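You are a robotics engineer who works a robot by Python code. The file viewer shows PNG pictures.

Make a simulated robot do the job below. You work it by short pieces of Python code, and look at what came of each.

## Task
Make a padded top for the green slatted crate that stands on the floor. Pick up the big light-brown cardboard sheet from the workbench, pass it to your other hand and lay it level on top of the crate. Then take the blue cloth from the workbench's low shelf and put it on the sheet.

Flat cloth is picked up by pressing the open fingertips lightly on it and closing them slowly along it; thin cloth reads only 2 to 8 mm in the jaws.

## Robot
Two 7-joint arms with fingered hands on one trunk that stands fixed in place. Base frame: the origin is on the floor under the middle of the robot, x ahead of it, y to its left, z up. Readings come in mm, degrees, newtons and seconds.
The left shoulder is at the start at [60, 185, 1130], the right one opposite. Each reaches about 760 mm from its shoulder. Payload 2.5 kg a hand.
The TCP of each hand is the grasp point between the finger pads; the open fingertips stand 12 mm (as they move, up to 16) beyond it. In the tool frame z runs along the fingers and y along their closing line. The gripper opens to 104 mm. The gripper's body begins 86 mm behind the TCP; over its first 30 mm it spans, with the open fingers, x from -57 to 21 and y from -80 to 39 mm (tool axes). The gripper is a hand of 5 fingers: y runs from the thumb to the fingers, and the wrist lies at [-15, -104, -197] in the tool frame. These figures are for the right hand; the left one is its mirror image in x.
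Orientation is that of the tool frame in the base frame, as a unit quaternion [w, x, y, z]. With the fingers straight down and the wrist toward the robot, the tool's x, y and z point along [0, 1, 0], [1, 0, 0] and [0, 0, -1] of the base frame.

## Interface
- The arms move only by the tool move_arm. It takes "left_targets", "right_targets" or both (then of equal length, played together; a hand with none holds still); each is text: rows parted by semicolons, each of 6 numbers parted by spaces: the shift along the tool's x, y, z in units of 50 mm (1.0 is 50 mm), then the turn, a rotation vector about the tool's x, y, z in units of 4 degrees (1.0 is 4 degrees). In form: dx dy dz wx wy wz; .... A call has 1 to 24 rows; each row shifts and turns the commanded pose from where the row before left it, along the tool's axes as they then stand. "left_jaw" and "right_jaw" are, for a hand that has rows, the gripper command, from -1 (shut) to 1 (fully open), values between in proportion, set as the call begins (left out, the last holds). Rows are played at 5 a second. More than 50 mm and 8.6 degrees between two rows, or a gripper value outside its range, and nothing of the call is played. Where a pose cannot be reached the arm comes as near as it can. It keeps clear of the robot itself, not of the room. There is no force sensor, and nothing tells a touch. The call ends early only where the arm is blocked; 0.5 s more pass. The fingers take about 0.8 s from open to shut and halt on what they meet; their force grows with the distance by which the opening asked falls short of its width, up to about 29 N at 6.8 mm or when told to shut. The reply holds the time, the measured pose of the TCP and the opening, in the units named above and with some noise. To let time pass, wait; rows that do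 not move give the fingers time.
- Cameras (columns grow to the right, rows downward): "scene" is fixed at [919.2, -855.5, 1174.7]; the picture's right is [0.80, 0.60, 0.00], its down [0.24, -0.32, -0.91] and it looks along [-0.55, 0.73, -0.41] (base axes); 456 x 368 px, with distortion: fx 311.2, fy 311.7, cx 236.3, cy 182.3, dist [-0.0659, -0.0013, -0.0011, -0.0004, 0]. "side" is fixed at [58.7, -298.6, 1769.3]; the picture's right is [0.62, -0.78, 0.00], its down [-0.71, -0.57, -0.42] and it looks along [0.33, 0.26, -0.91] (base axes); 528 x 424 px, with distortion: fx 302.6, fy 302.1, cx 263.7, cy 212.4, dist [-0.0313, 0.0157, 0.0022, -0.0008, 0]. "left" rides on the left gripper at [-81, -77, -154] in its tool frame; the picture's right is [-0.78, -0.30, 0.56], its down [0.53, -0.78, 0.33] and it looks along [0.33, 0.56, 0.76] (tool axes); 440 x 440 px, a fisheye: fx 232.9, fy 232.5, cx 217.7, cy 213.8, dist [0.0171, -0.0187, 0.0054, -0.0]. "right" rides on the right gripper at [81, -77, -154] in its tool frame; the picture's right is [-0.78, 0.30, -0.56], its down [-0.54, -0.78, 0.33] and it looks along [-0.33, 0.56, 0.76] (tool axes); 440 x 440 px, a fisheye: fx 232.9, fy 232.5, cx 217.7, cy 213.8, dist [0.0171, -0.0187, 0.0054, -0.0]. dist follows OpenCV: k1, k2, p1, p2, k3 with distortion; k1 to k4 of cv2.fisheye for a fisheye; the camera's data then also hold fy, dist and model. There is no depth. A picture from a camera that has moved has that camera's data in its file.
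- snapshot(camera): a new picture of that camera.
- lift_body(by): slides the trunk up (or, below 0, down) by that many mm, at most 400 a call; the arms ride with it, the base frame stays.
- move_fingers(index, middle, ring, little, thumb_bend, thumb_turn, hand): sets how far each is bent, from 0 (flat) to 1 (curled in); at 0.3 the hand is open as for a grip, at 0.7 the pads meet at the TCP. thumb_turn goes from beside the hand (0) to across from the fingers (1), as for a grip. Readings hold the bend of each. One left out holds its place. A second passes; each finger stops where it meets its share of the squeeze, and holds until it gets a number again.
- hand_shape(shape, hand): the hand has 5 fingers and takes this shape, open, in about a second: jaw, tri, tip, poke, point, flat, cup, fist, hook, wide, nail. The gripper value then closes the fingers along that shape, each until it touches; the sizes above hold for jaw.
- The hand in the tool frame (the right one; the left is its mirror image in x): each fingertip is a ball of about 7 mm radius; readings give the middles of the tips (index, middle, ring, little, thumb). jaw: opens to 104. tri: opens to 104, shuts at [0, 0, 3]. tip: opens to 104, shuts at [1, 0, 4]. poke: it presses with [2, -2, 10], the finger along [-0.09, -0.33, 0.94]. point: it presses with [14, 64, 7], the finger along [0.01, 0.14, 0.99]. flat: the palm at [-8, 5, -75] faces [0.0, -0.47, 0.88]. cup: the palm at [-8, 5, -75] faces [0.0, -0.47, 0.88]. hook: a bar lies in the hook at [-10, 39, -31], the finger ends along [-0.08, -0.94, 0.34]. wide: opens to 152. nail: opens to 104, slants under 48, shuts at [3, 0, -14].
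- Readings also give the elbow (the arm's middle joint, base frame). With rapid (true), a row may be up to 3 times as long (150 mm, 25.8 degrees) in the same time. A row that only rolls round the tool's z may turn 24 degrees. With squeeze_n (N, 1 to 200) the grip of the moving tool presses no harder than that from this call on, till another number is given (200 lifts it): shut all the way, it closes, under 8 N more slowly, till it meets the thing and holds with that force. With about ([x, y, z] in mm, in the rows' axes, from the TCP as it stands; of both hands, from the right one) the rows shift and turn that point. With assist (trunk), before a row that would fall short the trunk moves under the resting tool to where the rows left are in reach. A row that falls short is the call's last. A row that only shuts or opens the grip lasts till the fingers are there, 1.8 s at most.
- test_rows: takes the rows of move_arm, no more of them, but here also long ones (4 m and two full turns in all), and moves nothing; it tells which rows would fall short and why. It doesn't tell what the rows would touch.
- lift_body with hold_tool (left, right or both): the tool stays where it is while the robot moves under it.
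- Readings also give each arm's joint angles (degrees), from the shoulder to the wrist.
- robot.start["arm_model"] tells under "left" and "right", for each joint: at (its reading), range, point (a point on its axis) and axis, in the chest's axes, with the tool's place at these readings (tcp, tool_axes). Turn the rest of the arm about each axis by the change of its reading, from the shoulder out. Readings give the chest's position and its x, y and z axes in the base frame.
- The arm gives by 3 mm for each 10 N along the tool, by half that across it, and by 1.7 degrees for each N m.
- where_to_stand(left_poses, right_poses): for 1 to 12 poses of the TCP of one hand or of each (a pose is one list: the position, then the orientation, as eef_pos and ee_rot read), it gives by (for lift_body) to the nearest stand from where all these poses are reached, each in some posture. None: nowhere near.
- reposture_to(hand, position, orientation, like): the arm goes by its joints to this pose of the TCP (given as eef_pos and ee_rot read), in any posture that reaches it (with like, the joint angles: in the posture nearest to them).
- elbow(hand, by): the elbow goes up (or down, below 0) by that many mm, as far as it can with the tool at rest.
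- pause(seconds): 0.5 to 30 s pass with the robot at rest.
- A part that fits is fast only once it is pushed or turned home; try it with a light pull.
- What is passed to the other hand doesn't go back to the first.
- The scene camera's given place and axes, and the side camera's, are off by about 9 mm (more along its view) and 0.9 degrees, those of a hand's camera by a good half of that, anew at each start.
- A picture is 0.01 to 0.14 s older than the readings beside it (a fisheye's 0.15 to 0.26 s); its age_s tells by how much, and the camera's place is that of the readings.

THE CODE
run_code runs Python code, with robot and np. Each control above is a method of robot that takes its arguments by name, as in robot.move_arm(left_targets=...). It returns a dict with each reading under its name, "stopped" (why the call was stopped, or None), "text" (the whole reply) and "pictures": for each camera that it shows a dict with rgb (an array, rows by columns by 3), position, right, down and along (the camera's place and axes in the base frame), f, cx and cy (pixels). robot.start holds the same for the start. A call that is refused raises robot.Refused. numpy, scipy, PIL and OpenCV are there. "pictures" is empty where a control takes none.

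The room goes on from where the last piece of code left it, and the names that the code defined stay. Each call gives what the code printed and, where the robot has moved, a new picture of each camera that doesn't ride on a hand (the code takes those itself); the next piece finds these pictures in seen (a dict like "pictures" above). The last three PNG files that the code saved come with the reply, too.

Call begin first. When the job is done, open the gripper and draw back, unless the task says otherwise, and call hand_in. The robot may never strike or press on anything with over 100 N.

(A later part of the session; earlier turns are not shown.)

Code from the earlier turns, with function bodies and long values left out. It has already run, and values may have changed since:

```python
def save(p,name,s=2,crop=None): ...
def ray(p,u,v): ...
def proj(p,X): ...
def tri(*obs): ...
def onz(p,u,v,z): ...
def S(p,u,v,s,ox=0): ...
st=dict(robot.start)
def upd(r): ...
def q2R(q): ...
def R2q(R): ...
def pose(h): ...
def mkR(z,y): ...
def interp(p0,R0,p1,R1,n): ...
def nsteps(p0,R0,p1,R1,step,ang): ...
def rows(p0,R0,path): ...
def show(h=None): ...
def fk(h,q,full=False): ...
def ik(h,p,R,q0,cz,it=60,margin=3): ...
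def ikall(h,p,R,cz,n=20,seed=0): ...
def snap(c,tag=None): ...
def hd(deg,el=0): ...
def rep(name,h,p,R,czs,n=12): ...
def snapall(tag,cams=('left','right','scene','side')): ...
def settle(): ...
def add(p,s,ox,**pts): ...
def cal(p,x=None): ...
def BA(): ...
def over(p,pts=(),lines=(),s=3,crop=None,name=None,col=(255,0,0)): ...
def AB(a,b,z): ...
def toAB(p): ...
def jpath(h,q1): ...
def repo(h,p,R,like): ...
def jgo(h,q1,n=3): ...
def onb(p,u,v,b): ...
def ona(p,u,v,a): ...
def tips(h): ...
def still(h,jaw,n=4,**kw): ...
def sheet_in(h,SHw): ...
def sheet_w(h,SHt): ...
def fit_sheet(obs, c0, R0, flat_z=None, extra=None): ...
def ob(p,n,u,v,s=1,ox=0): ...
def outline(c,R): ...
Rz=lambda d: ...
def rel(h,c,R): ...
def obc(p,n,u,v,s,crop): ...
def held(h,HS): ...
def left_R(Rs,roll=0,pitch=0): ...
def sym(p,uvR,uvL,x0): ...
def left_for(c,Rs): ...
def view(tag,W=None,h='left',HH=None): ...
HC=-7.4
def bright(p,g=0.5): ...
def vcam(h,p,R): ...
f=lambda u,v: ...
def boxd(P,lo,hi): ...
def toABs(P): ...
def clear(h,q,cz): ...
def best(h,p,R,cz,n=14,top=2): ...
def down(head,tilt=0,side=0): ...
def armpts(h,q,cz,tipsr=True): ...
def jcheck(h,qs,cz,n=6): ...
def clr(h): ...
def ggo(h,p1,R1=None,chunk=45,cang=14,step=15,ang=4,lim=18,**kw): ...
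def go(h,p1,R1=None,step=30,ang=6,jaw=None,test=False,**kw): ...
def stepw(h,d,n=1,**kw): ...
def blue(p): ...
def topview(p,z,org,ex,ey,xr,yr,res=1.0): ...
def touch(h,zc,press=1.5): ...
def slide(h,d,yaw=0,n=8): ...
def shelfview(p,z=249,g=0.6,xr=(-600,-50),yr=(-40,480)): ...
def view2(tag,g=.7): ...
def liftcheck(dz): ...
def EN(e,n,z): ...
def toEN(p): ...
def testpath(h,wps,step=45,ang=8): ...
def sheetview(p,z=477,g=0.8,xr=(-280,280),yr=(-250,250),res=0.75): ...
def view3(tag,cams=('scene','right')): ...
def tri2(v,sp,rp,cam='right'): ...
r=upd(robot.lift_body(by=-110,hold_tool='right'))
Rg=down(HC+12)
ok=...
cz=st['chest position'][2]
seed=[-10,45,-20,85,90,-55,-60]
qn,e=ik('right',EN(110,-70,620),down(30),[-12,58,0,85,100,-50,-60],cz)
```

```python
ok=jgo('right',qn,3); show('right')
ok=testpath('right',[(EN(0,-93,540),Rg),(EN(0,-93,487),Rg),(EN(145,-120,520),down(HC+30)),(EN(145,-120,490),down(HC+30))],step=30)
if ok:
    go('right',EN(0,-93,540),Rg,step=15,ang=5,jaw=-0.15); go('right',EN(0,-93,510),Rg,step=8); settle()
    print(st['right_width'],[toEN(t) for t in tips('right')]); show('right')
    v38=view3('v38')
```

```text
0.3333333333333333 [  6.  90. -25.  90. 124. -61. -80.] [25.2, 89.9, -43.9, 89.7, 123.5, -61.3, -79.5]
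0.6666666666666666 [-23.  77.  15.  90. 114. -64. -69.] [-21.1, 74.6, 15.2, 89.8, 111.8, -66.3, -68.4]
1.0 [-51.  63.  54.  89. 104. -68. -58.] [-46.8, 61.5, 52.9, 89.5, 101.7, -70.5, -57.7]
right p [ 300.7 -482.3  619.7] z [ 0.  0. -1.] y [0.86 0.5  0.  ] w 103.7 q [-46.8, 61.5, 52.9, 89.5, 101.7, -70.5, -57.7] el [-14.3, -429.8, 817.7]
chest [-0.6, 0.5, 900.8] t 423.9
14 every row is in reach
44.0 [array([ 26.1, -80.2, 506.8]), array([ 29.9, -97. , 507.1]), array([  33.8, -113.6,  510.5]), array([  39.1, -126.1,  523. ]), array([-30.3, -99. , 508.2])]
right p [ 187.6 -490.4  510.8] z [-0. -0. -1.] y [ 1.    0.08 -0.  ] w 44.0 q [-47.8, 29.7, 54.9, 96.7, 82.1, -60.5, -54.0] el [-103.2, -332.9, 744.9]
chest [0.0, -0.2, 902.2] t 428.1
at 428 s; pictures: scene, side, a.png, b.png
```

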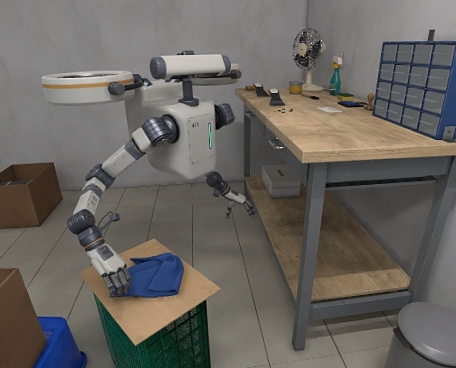

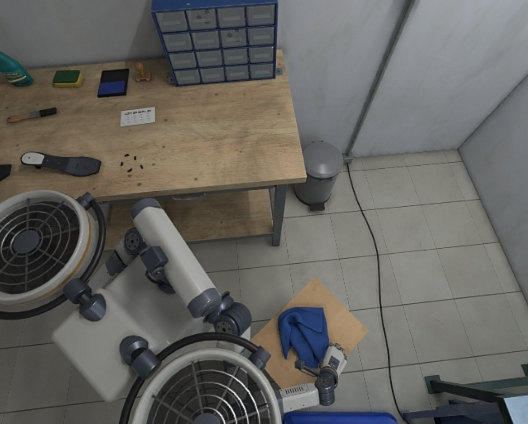

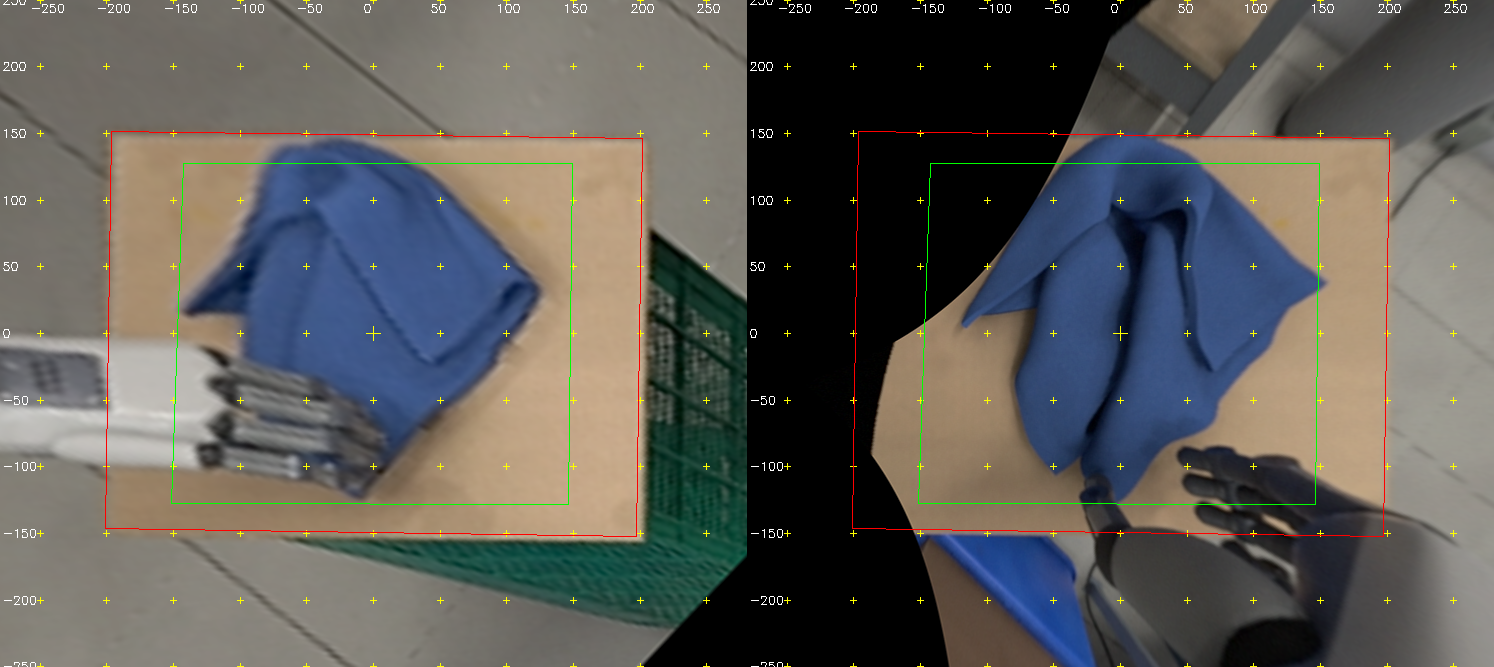

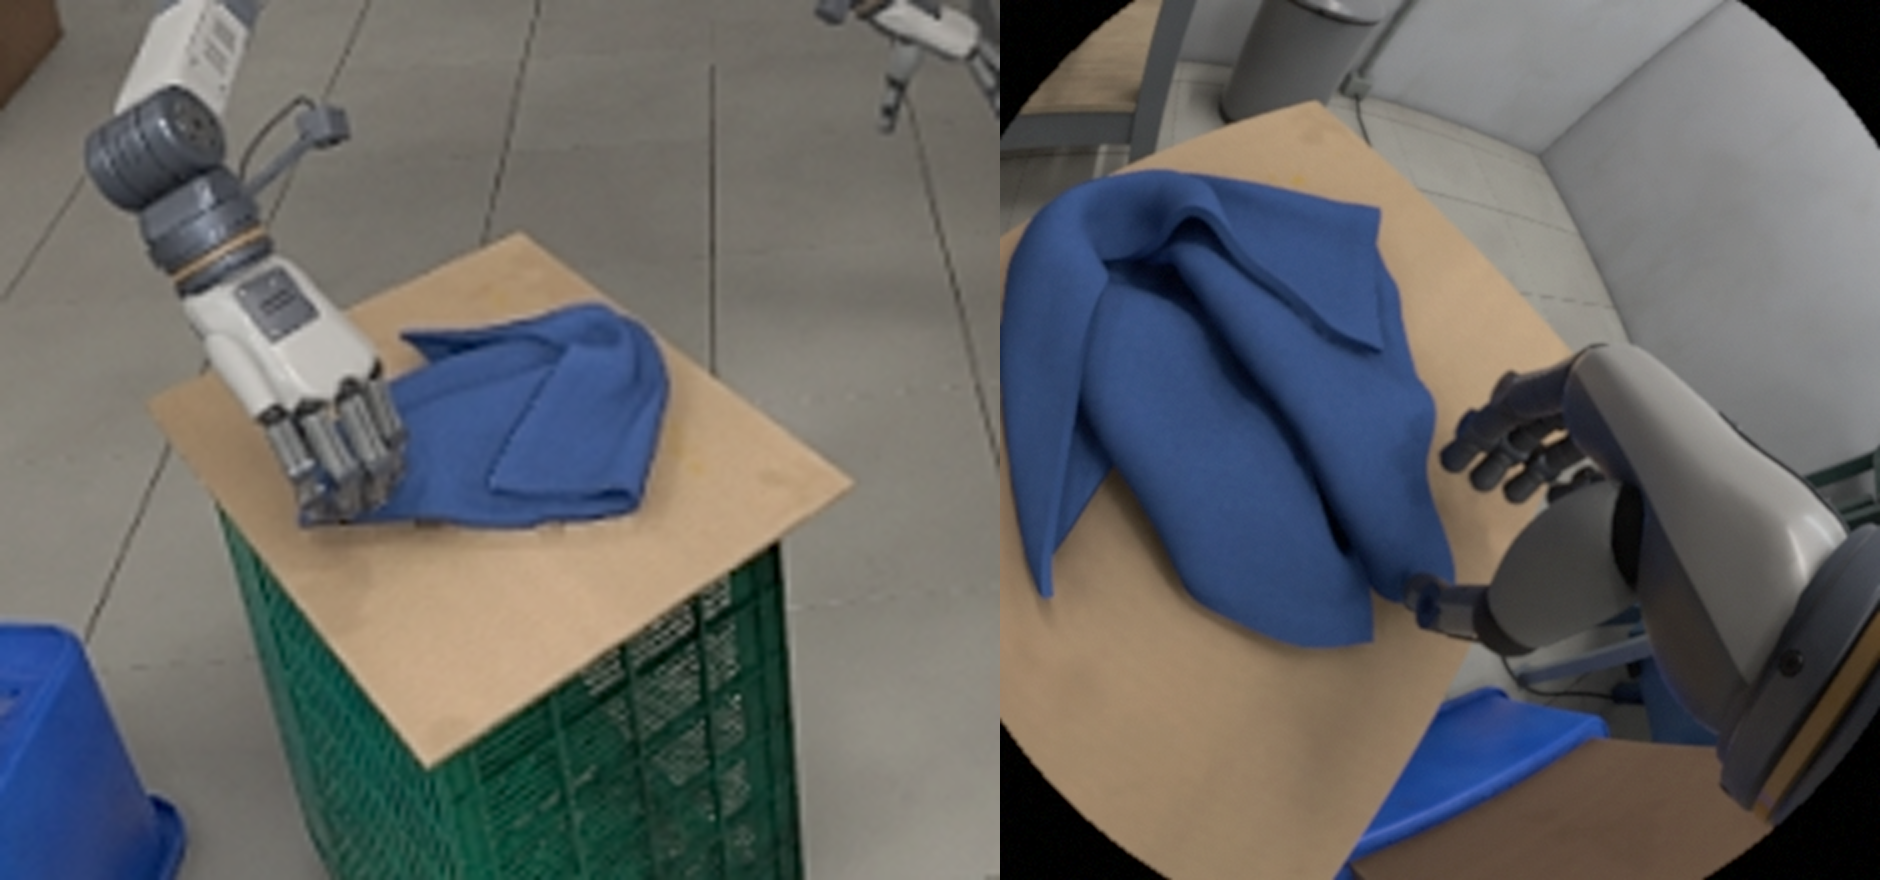

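```python
def pinch(e_,n_,R,z=487.3,js=(-0.4,-0.6,-0.8,-1)):
    go('right',EN(e_,n_,z+12),R,step=5); settle(); go('right',EN(e_,n_,z+6),R,step=4); settle()
    zz=pose('right')[0][2]; stepw('right',[0,0,z-zz],3); settle(); print('down',toEN(pose('right')[0]),st['right_width'],tips('right')[:,2].round(1))
    for j in js: still('right',j,2); print(j,st['right_width'],end='; ')
    still('right',-1,3); print(st['right_width'],toEN(pose('right')[0]))
pinch(3,-90,Rg); sA=snap('right')
stepw('right',[0,0,25],5); settle(); print(st['right_width'],st['right_fingertips'])
v39=view3('v39'); save(bright(sA,.8),'c.png',2)
```

```text
down [  3.5 -88.4 489.3] 44.1 [485.5 485.8 489.1 501.6 486.5]
-0.4 24.5; -0.6 13.6; -0.8 8.7; -1 3.8; 0.5 [  3.9 -89.  489.1]
0.4 [[4.4, 9.1, 3.9], [-10.8, 6.7, 3.8], [-28.1, 2.3, 0.3], [-42.0, 3.5, -12.1], [-0.1, -5.9, 2.7]]
at 442 s; pictures: scene, side, a.png, b.png, c.png
```

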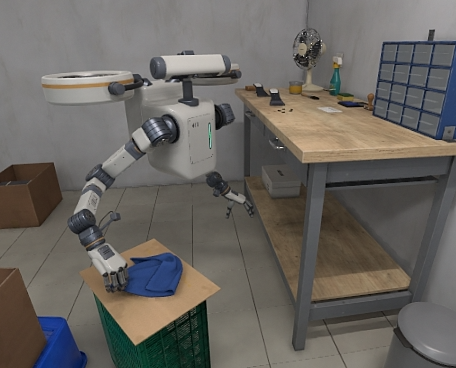

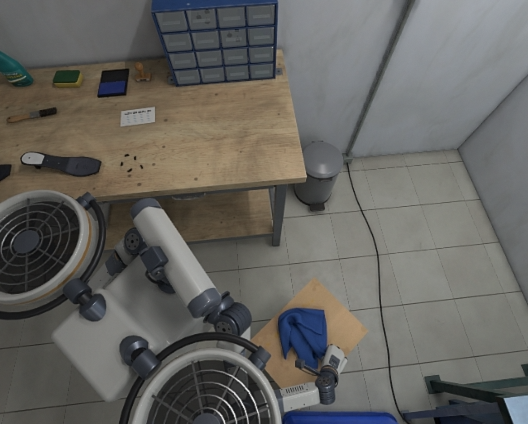

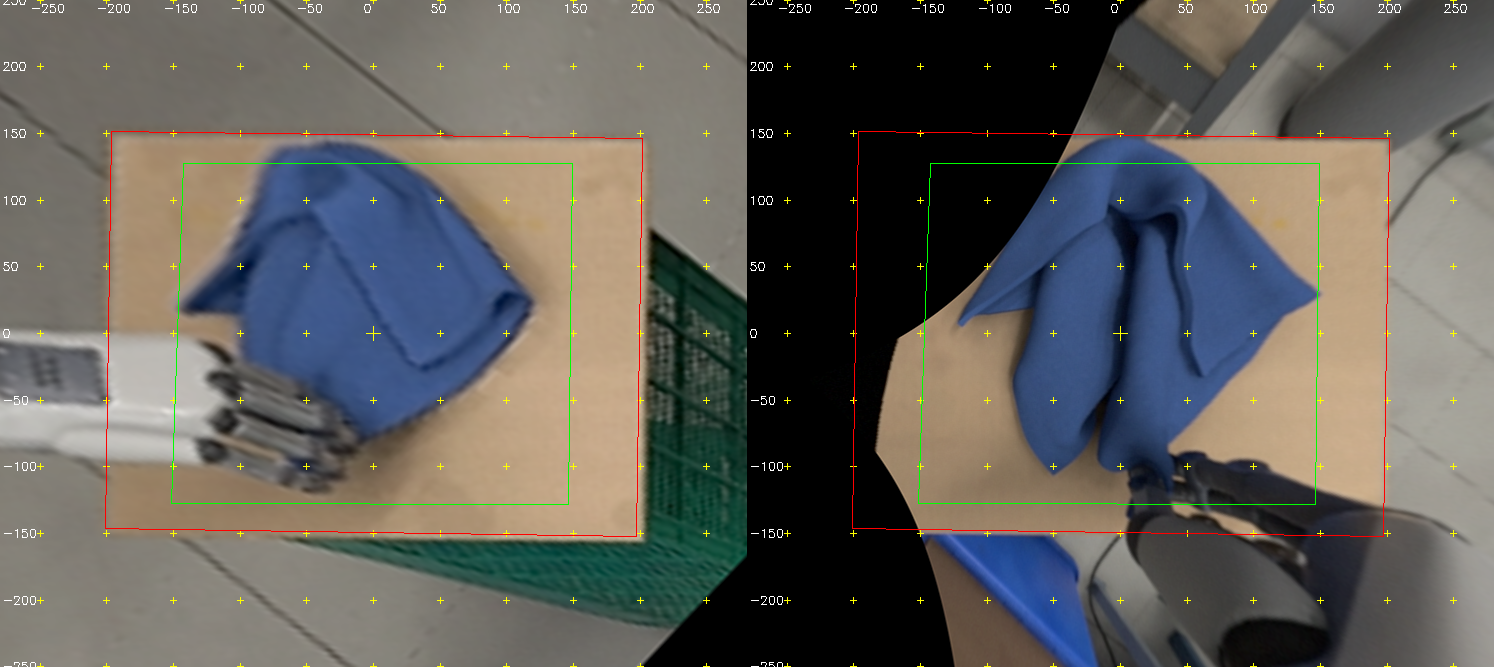

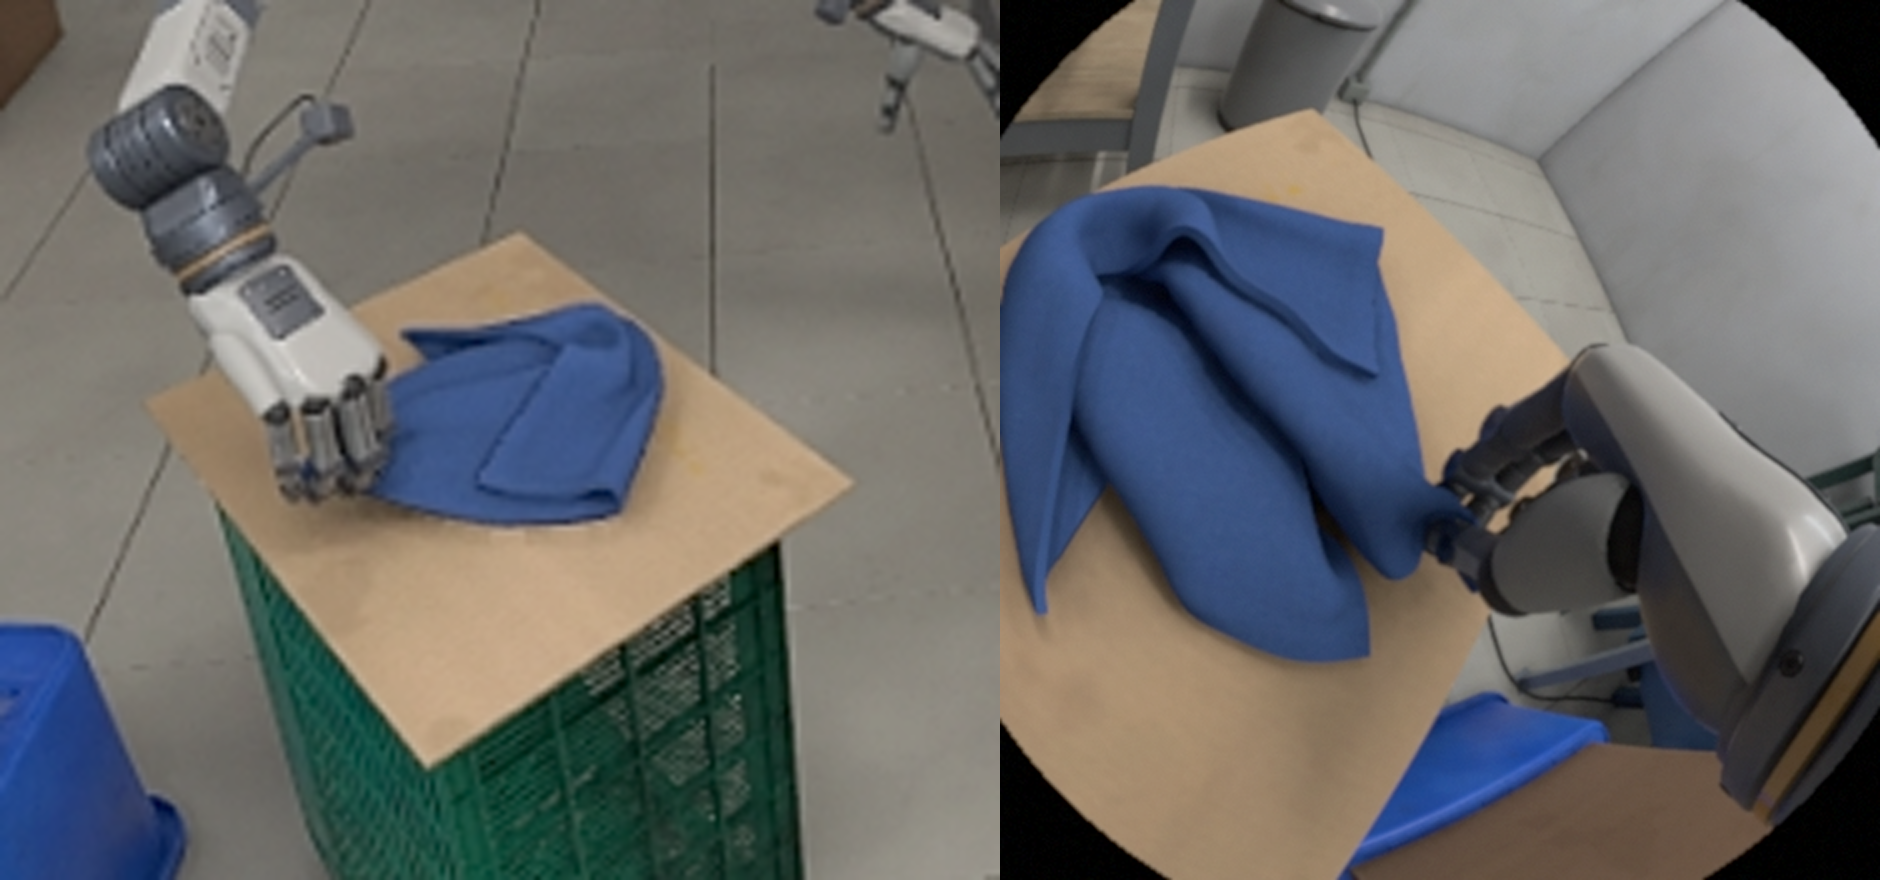

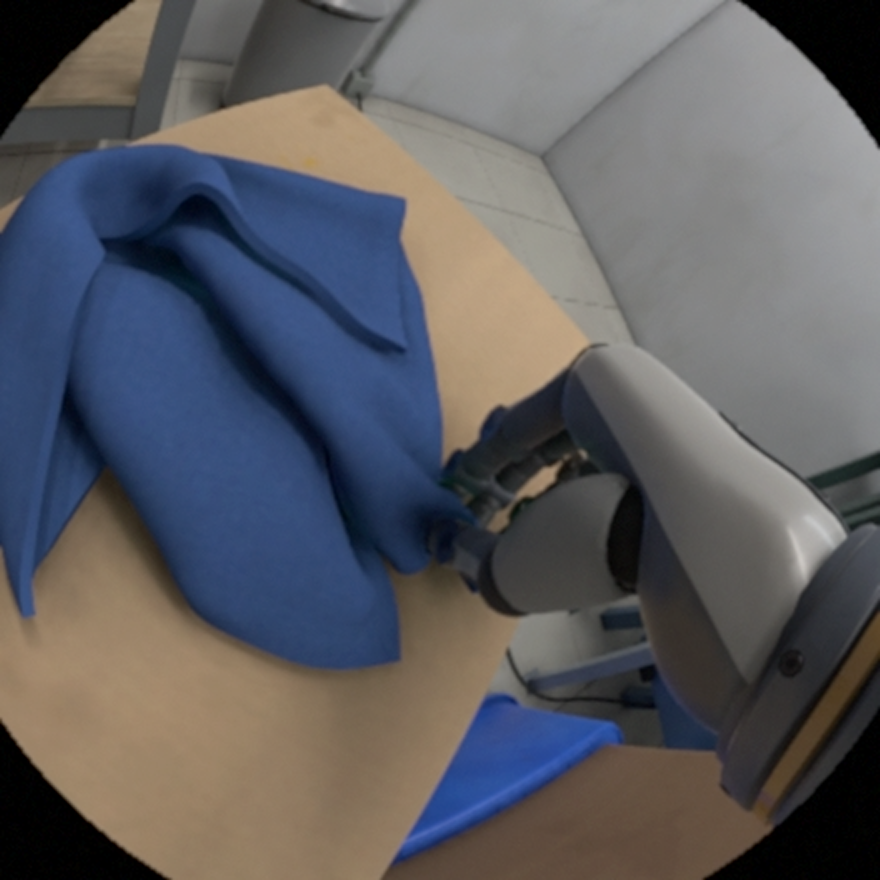

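```python
go('right',EN(80,-112,518),down(HC+22),step=7,ang=2); sA=snap('right')
go('right',EN(148,-120,505),down(HC+30),step=7,ang=2); settle(); print(st['right_width'])
v40=view3('v40')
```

```text
0.0
at 451 s; pictures: scene, side, a.png, b.png
```

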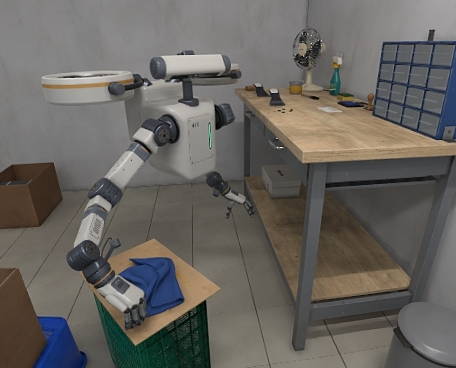

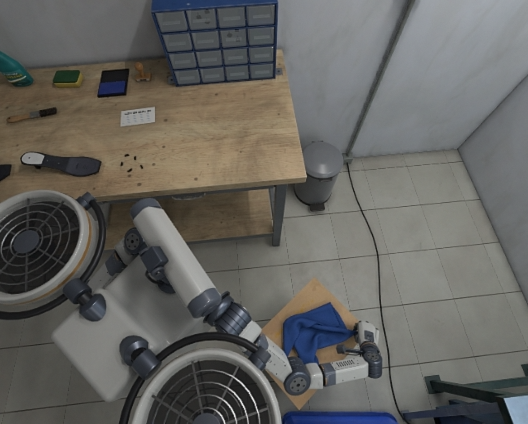

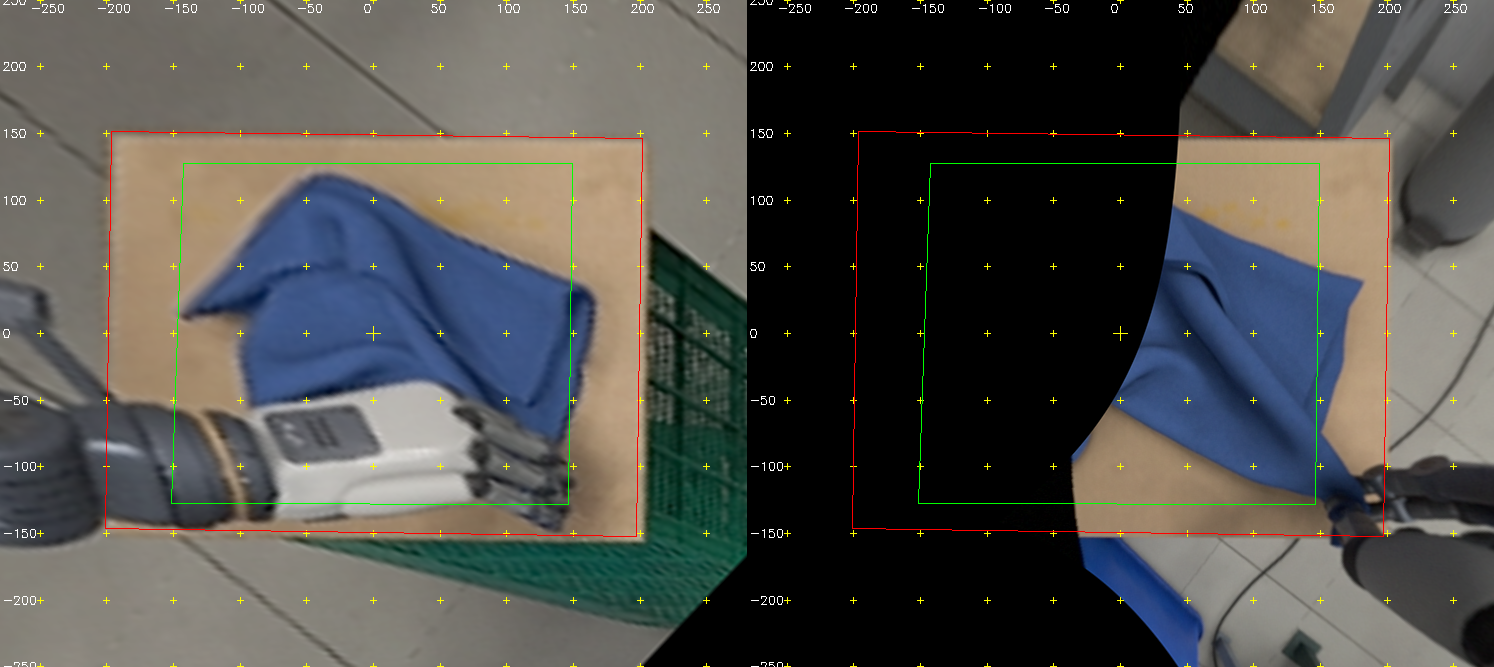

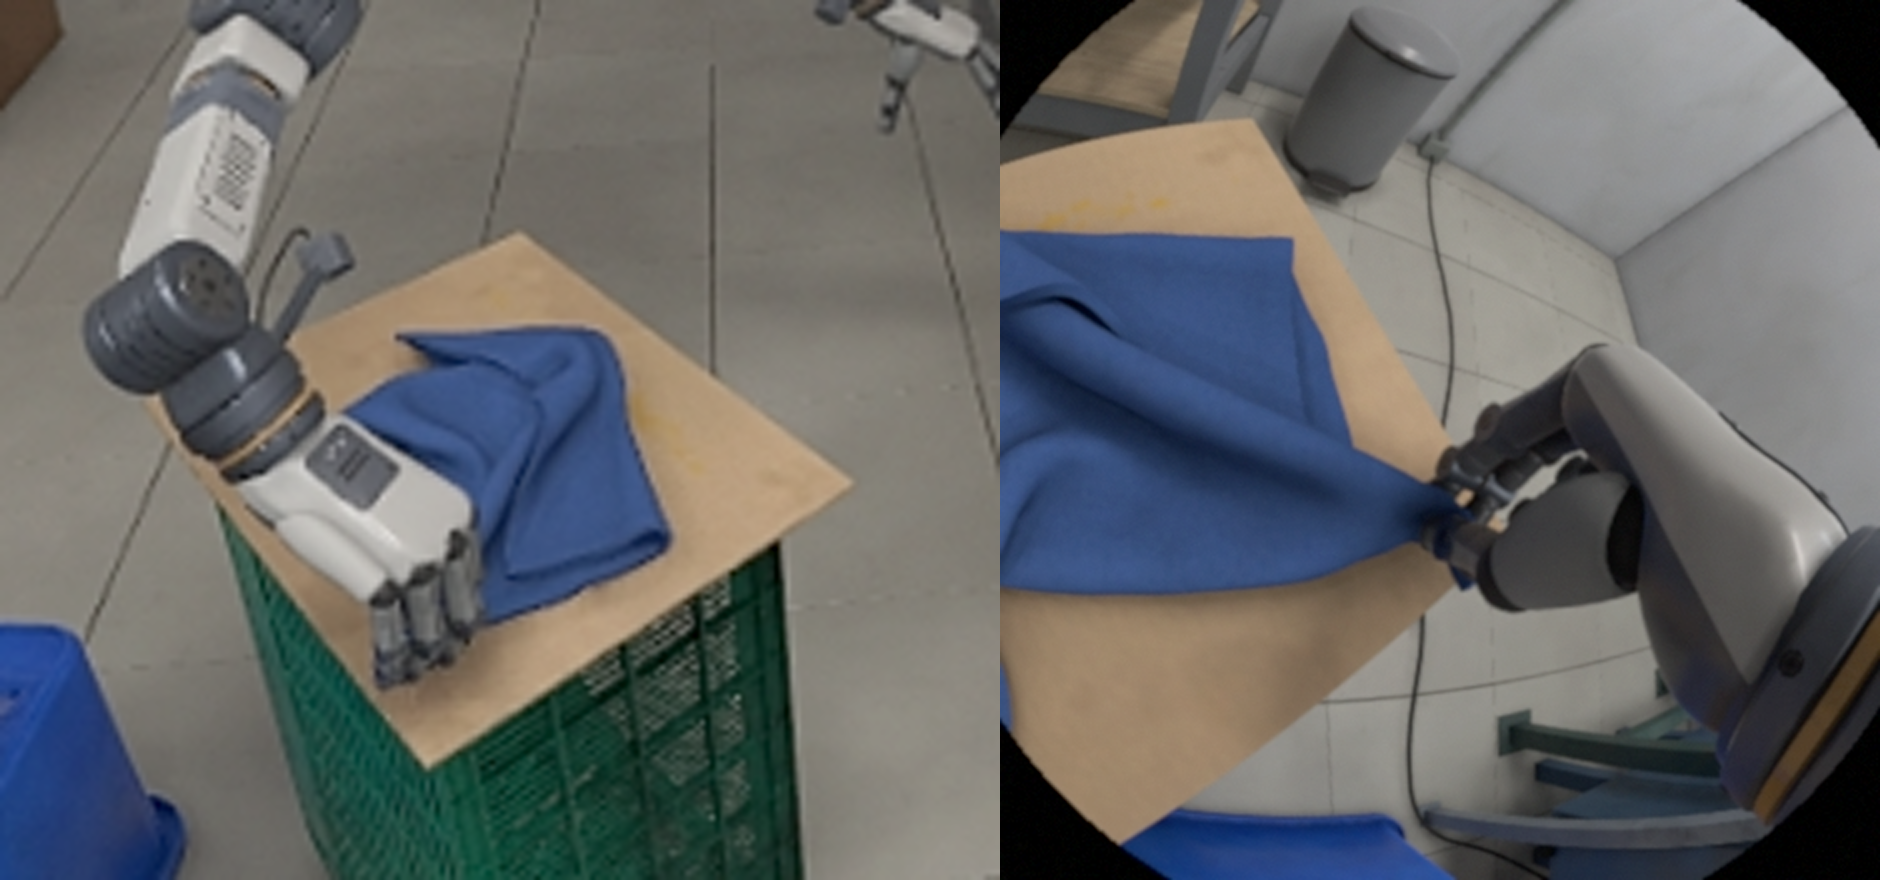

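```python
def release(z=495):
    p,R=pose('right'); go('right',[p[0],p[1],z],R,step=4); still('right',-0.6,2); still('right',-0.1,3); stepw('right',[0,0,55],6)
def look(tag):
    tgt=EN(95,-40,660); Rv=down(50,-10)
    if testpath('right',[(tgt,Rv)],step=25): go('right',tgt,Rv,step=20,ang=4,jaw=1)
    settle(); show('right'); return view3(tag)
release(); v41=look('v41')
```

```text
6 every row is in reach
right p [ 292.2 -452.5  661. ] z [-0.11 -0.13 -0.99] y [ 0.63  0.76 -0.17] w 96.6 q [-28.6, 64.0, 47.7, 95.1, 92.4, -94.5, -60.2] el [21.0, -434.9, 803.2]
chest [0.3, 0.9, 901.7] t 461.1
at 461 s; pictures: scene, side, a.png, b.png
```

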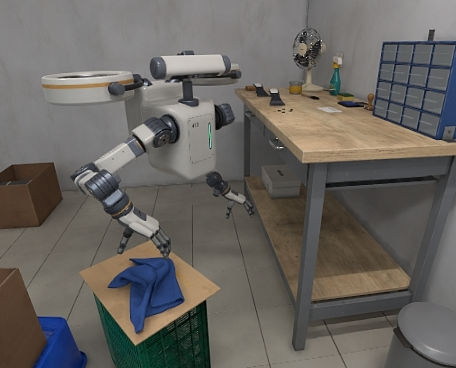

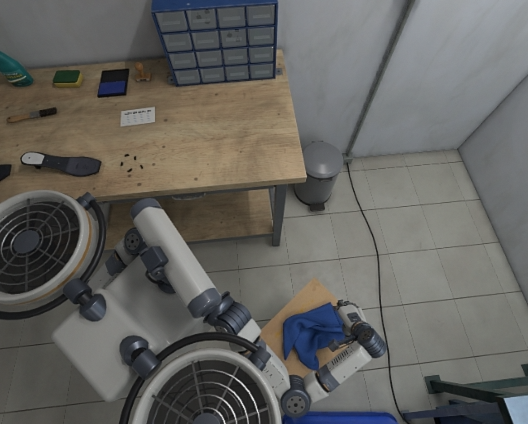

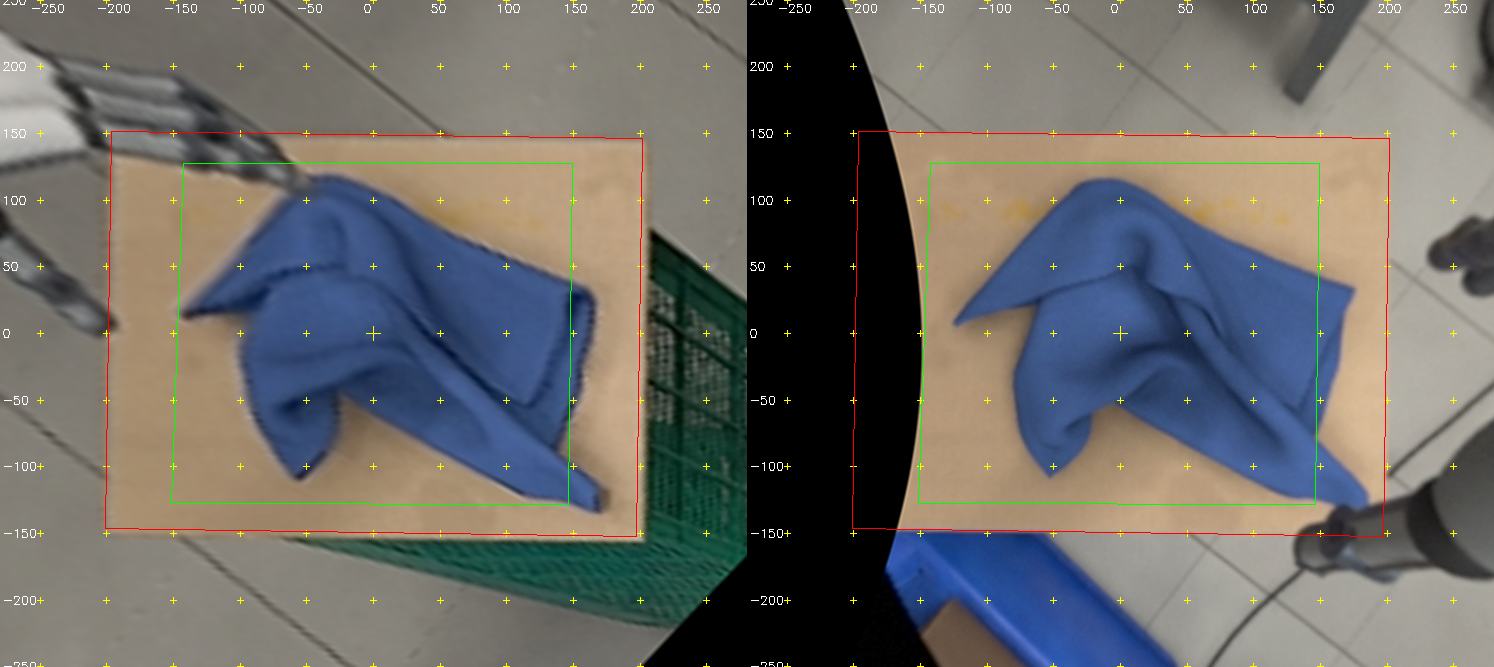

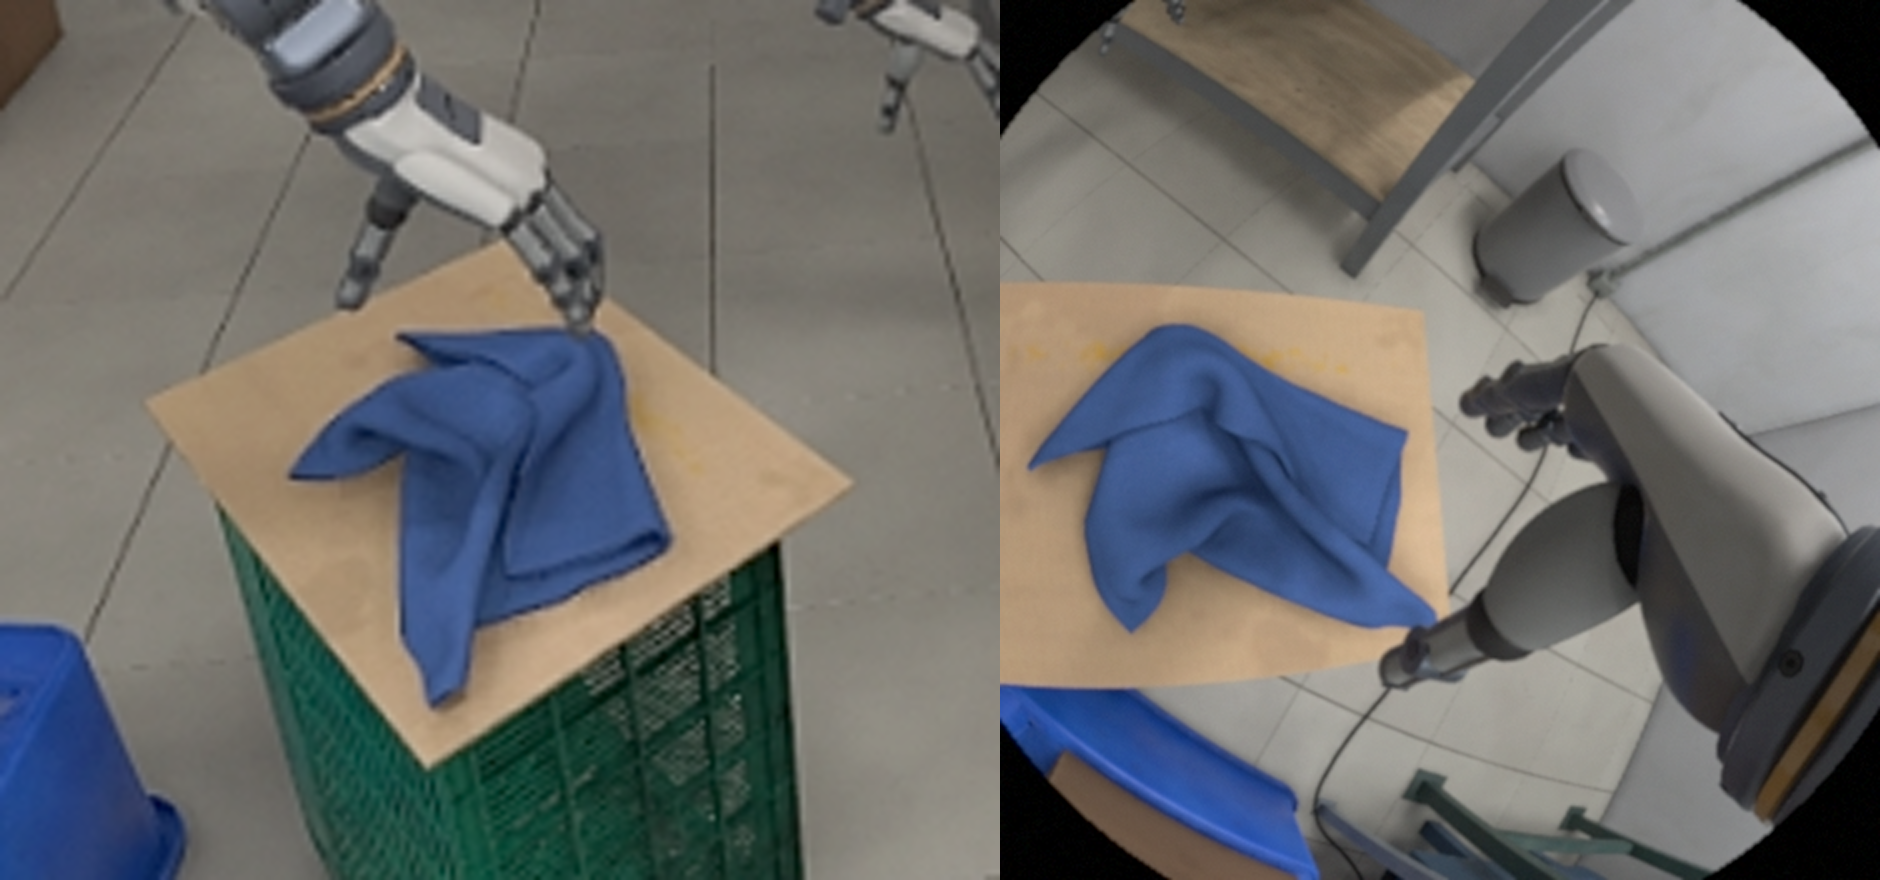

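```python
Rg=down(HC+15)
ok=testpath('right',[(EN(-50,-84,540),Rg),(EN(-50,-84,487),Rg),(EN(-135,-118,515),down(HC)),(EN(-135,-118,492),down(HC))],step=30)
if ok:
    go('right',EN(-50,-84,540),Rg,step=15,ang=5,jaw=-0.1); settle(); print(st['right_width'],[toEN(t) for t in tips('right')])
    pinch(-50,-84,Rg)
    stepw('right',[0,0,25],5); settle(); print(st['right_width'],st['right_fingertips'])
    v42=view3('v42')
```

```text
14 every row is in reach
47.4 [array([-23.6, -69.2, 534.6]), array([-18.7, -85.7, 534.4]), array([ -12.1, -101.2,  537.6]), array([  -8.4, -115.4,  550.3]), array([-81.3, -90.4, 534.7])]
down [-49.8 -84.2 488. ] 47.4 [484.3 484.2 487.4 500.1 484.4]
-0.4 24.9; -0.6 12.9; -0.8 9.3; -1 2.3; 0.1 [-49.8 -84.3 488. ]
0.1 [[6.9, 9.3, 5.3], [-11.0, 5.4, 3.1], [-28.0, 0.4, -0.2], [-42.1, 2.8, -11.7], [2.3, -6.3, 2.3]]
at 480 s; pictures: scene, side, a.png, b.png
```

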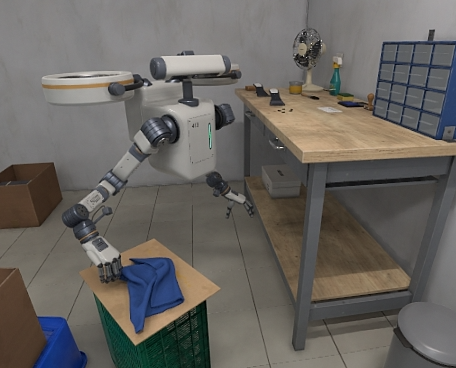

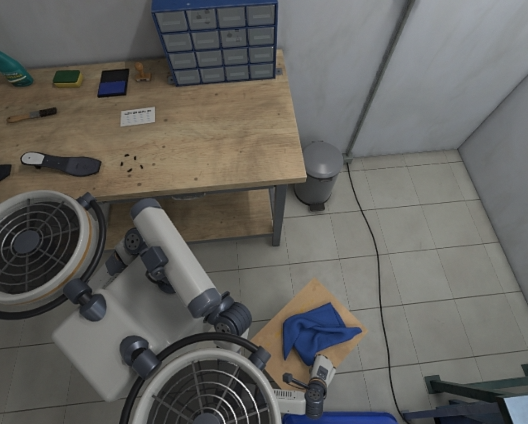

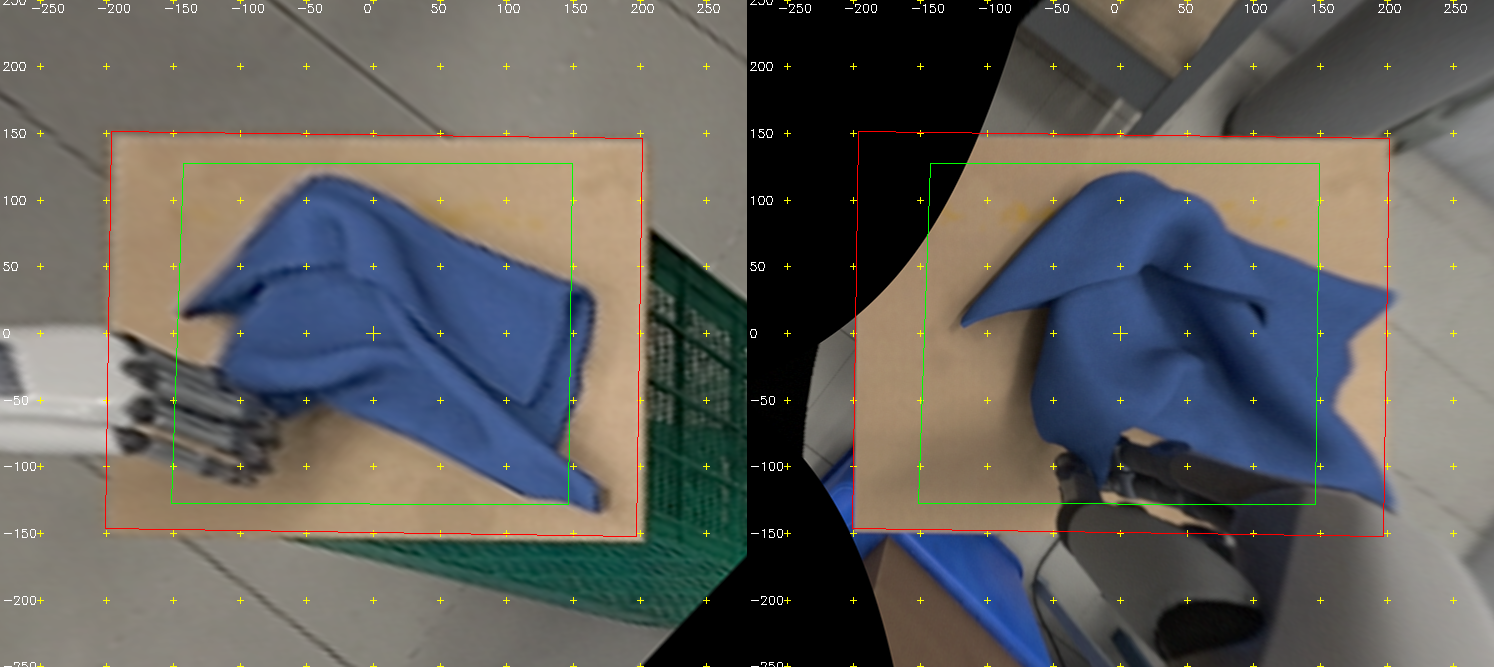

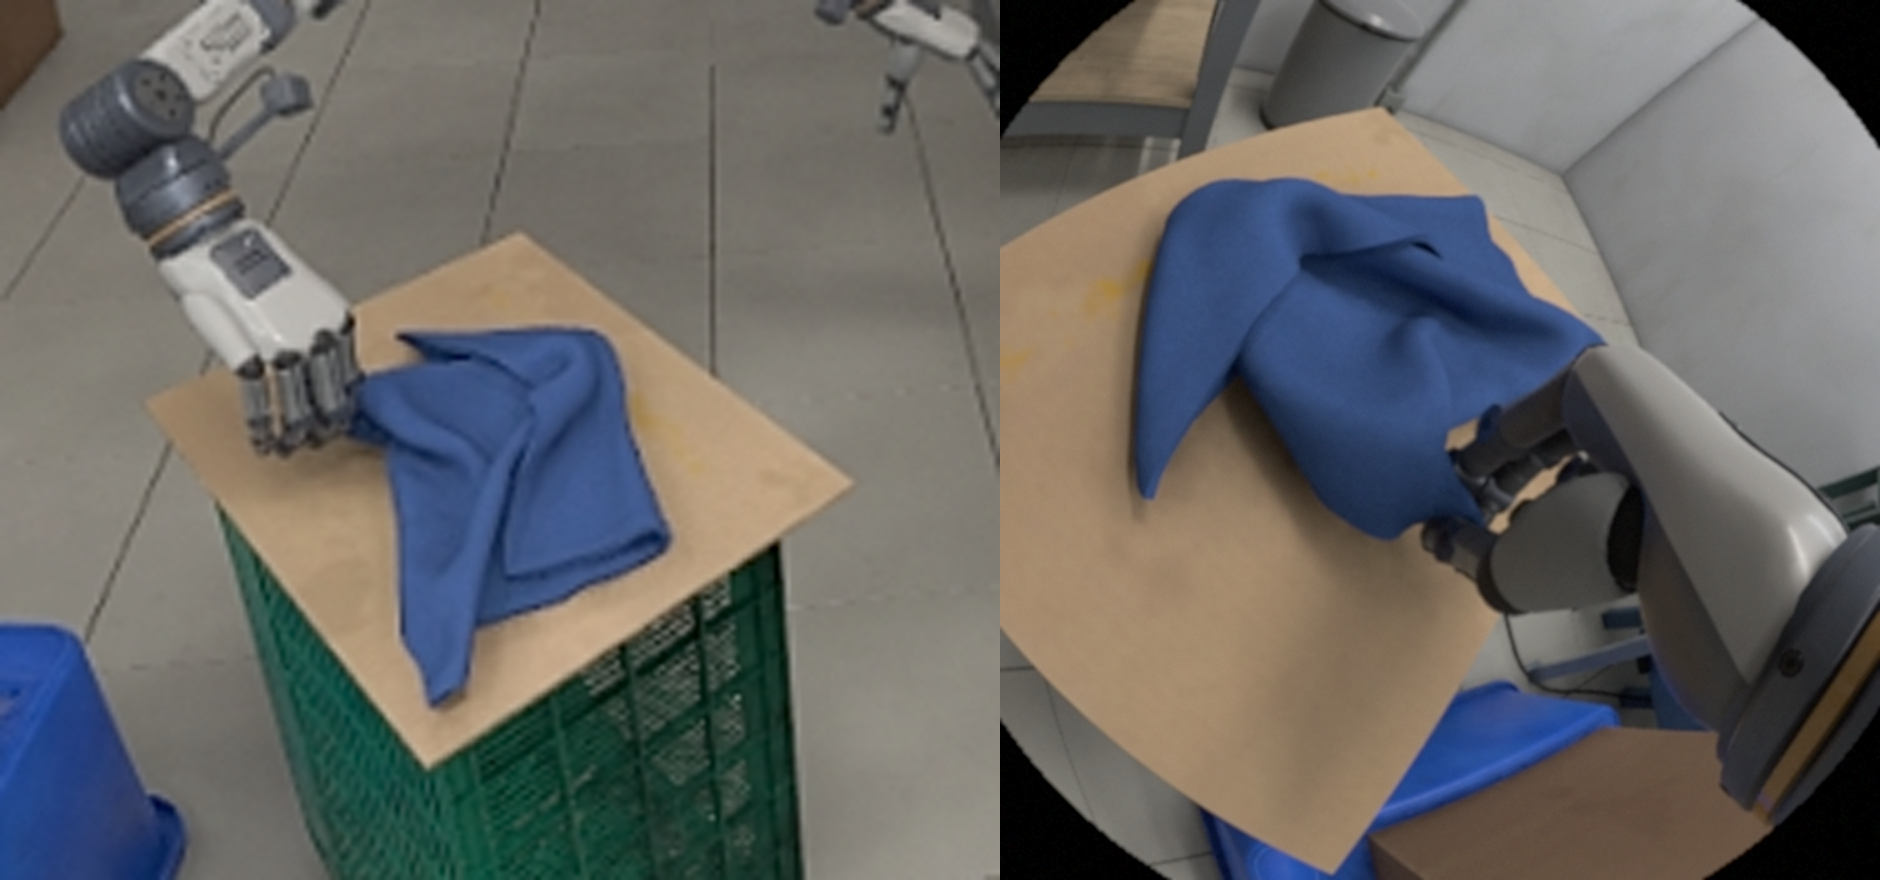

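```python
go('right',EN(-142,-122,508),down(HC),step=7,ang=2); settle(); sA=snap('right')
release(); v43=look('v43'); save(bright(sA,.8),'c.png',2)
```

```text
11 every row is in reach
right p [ 287.6 -450.9  660.1] z [-0.11 -0.14 -0.98] y [ 0.64  0.75 -0.18] w 103.2 q [-37.0, 65.6, 51.7, 96.7, 95.3, -90.3, -59.7] el [12.2, -438.1, 821.3]
chest [-0.2, 0.3, 901.4] t 496.2
at 497 s; pictures: scene, side, a.png, b.png, c.png
```

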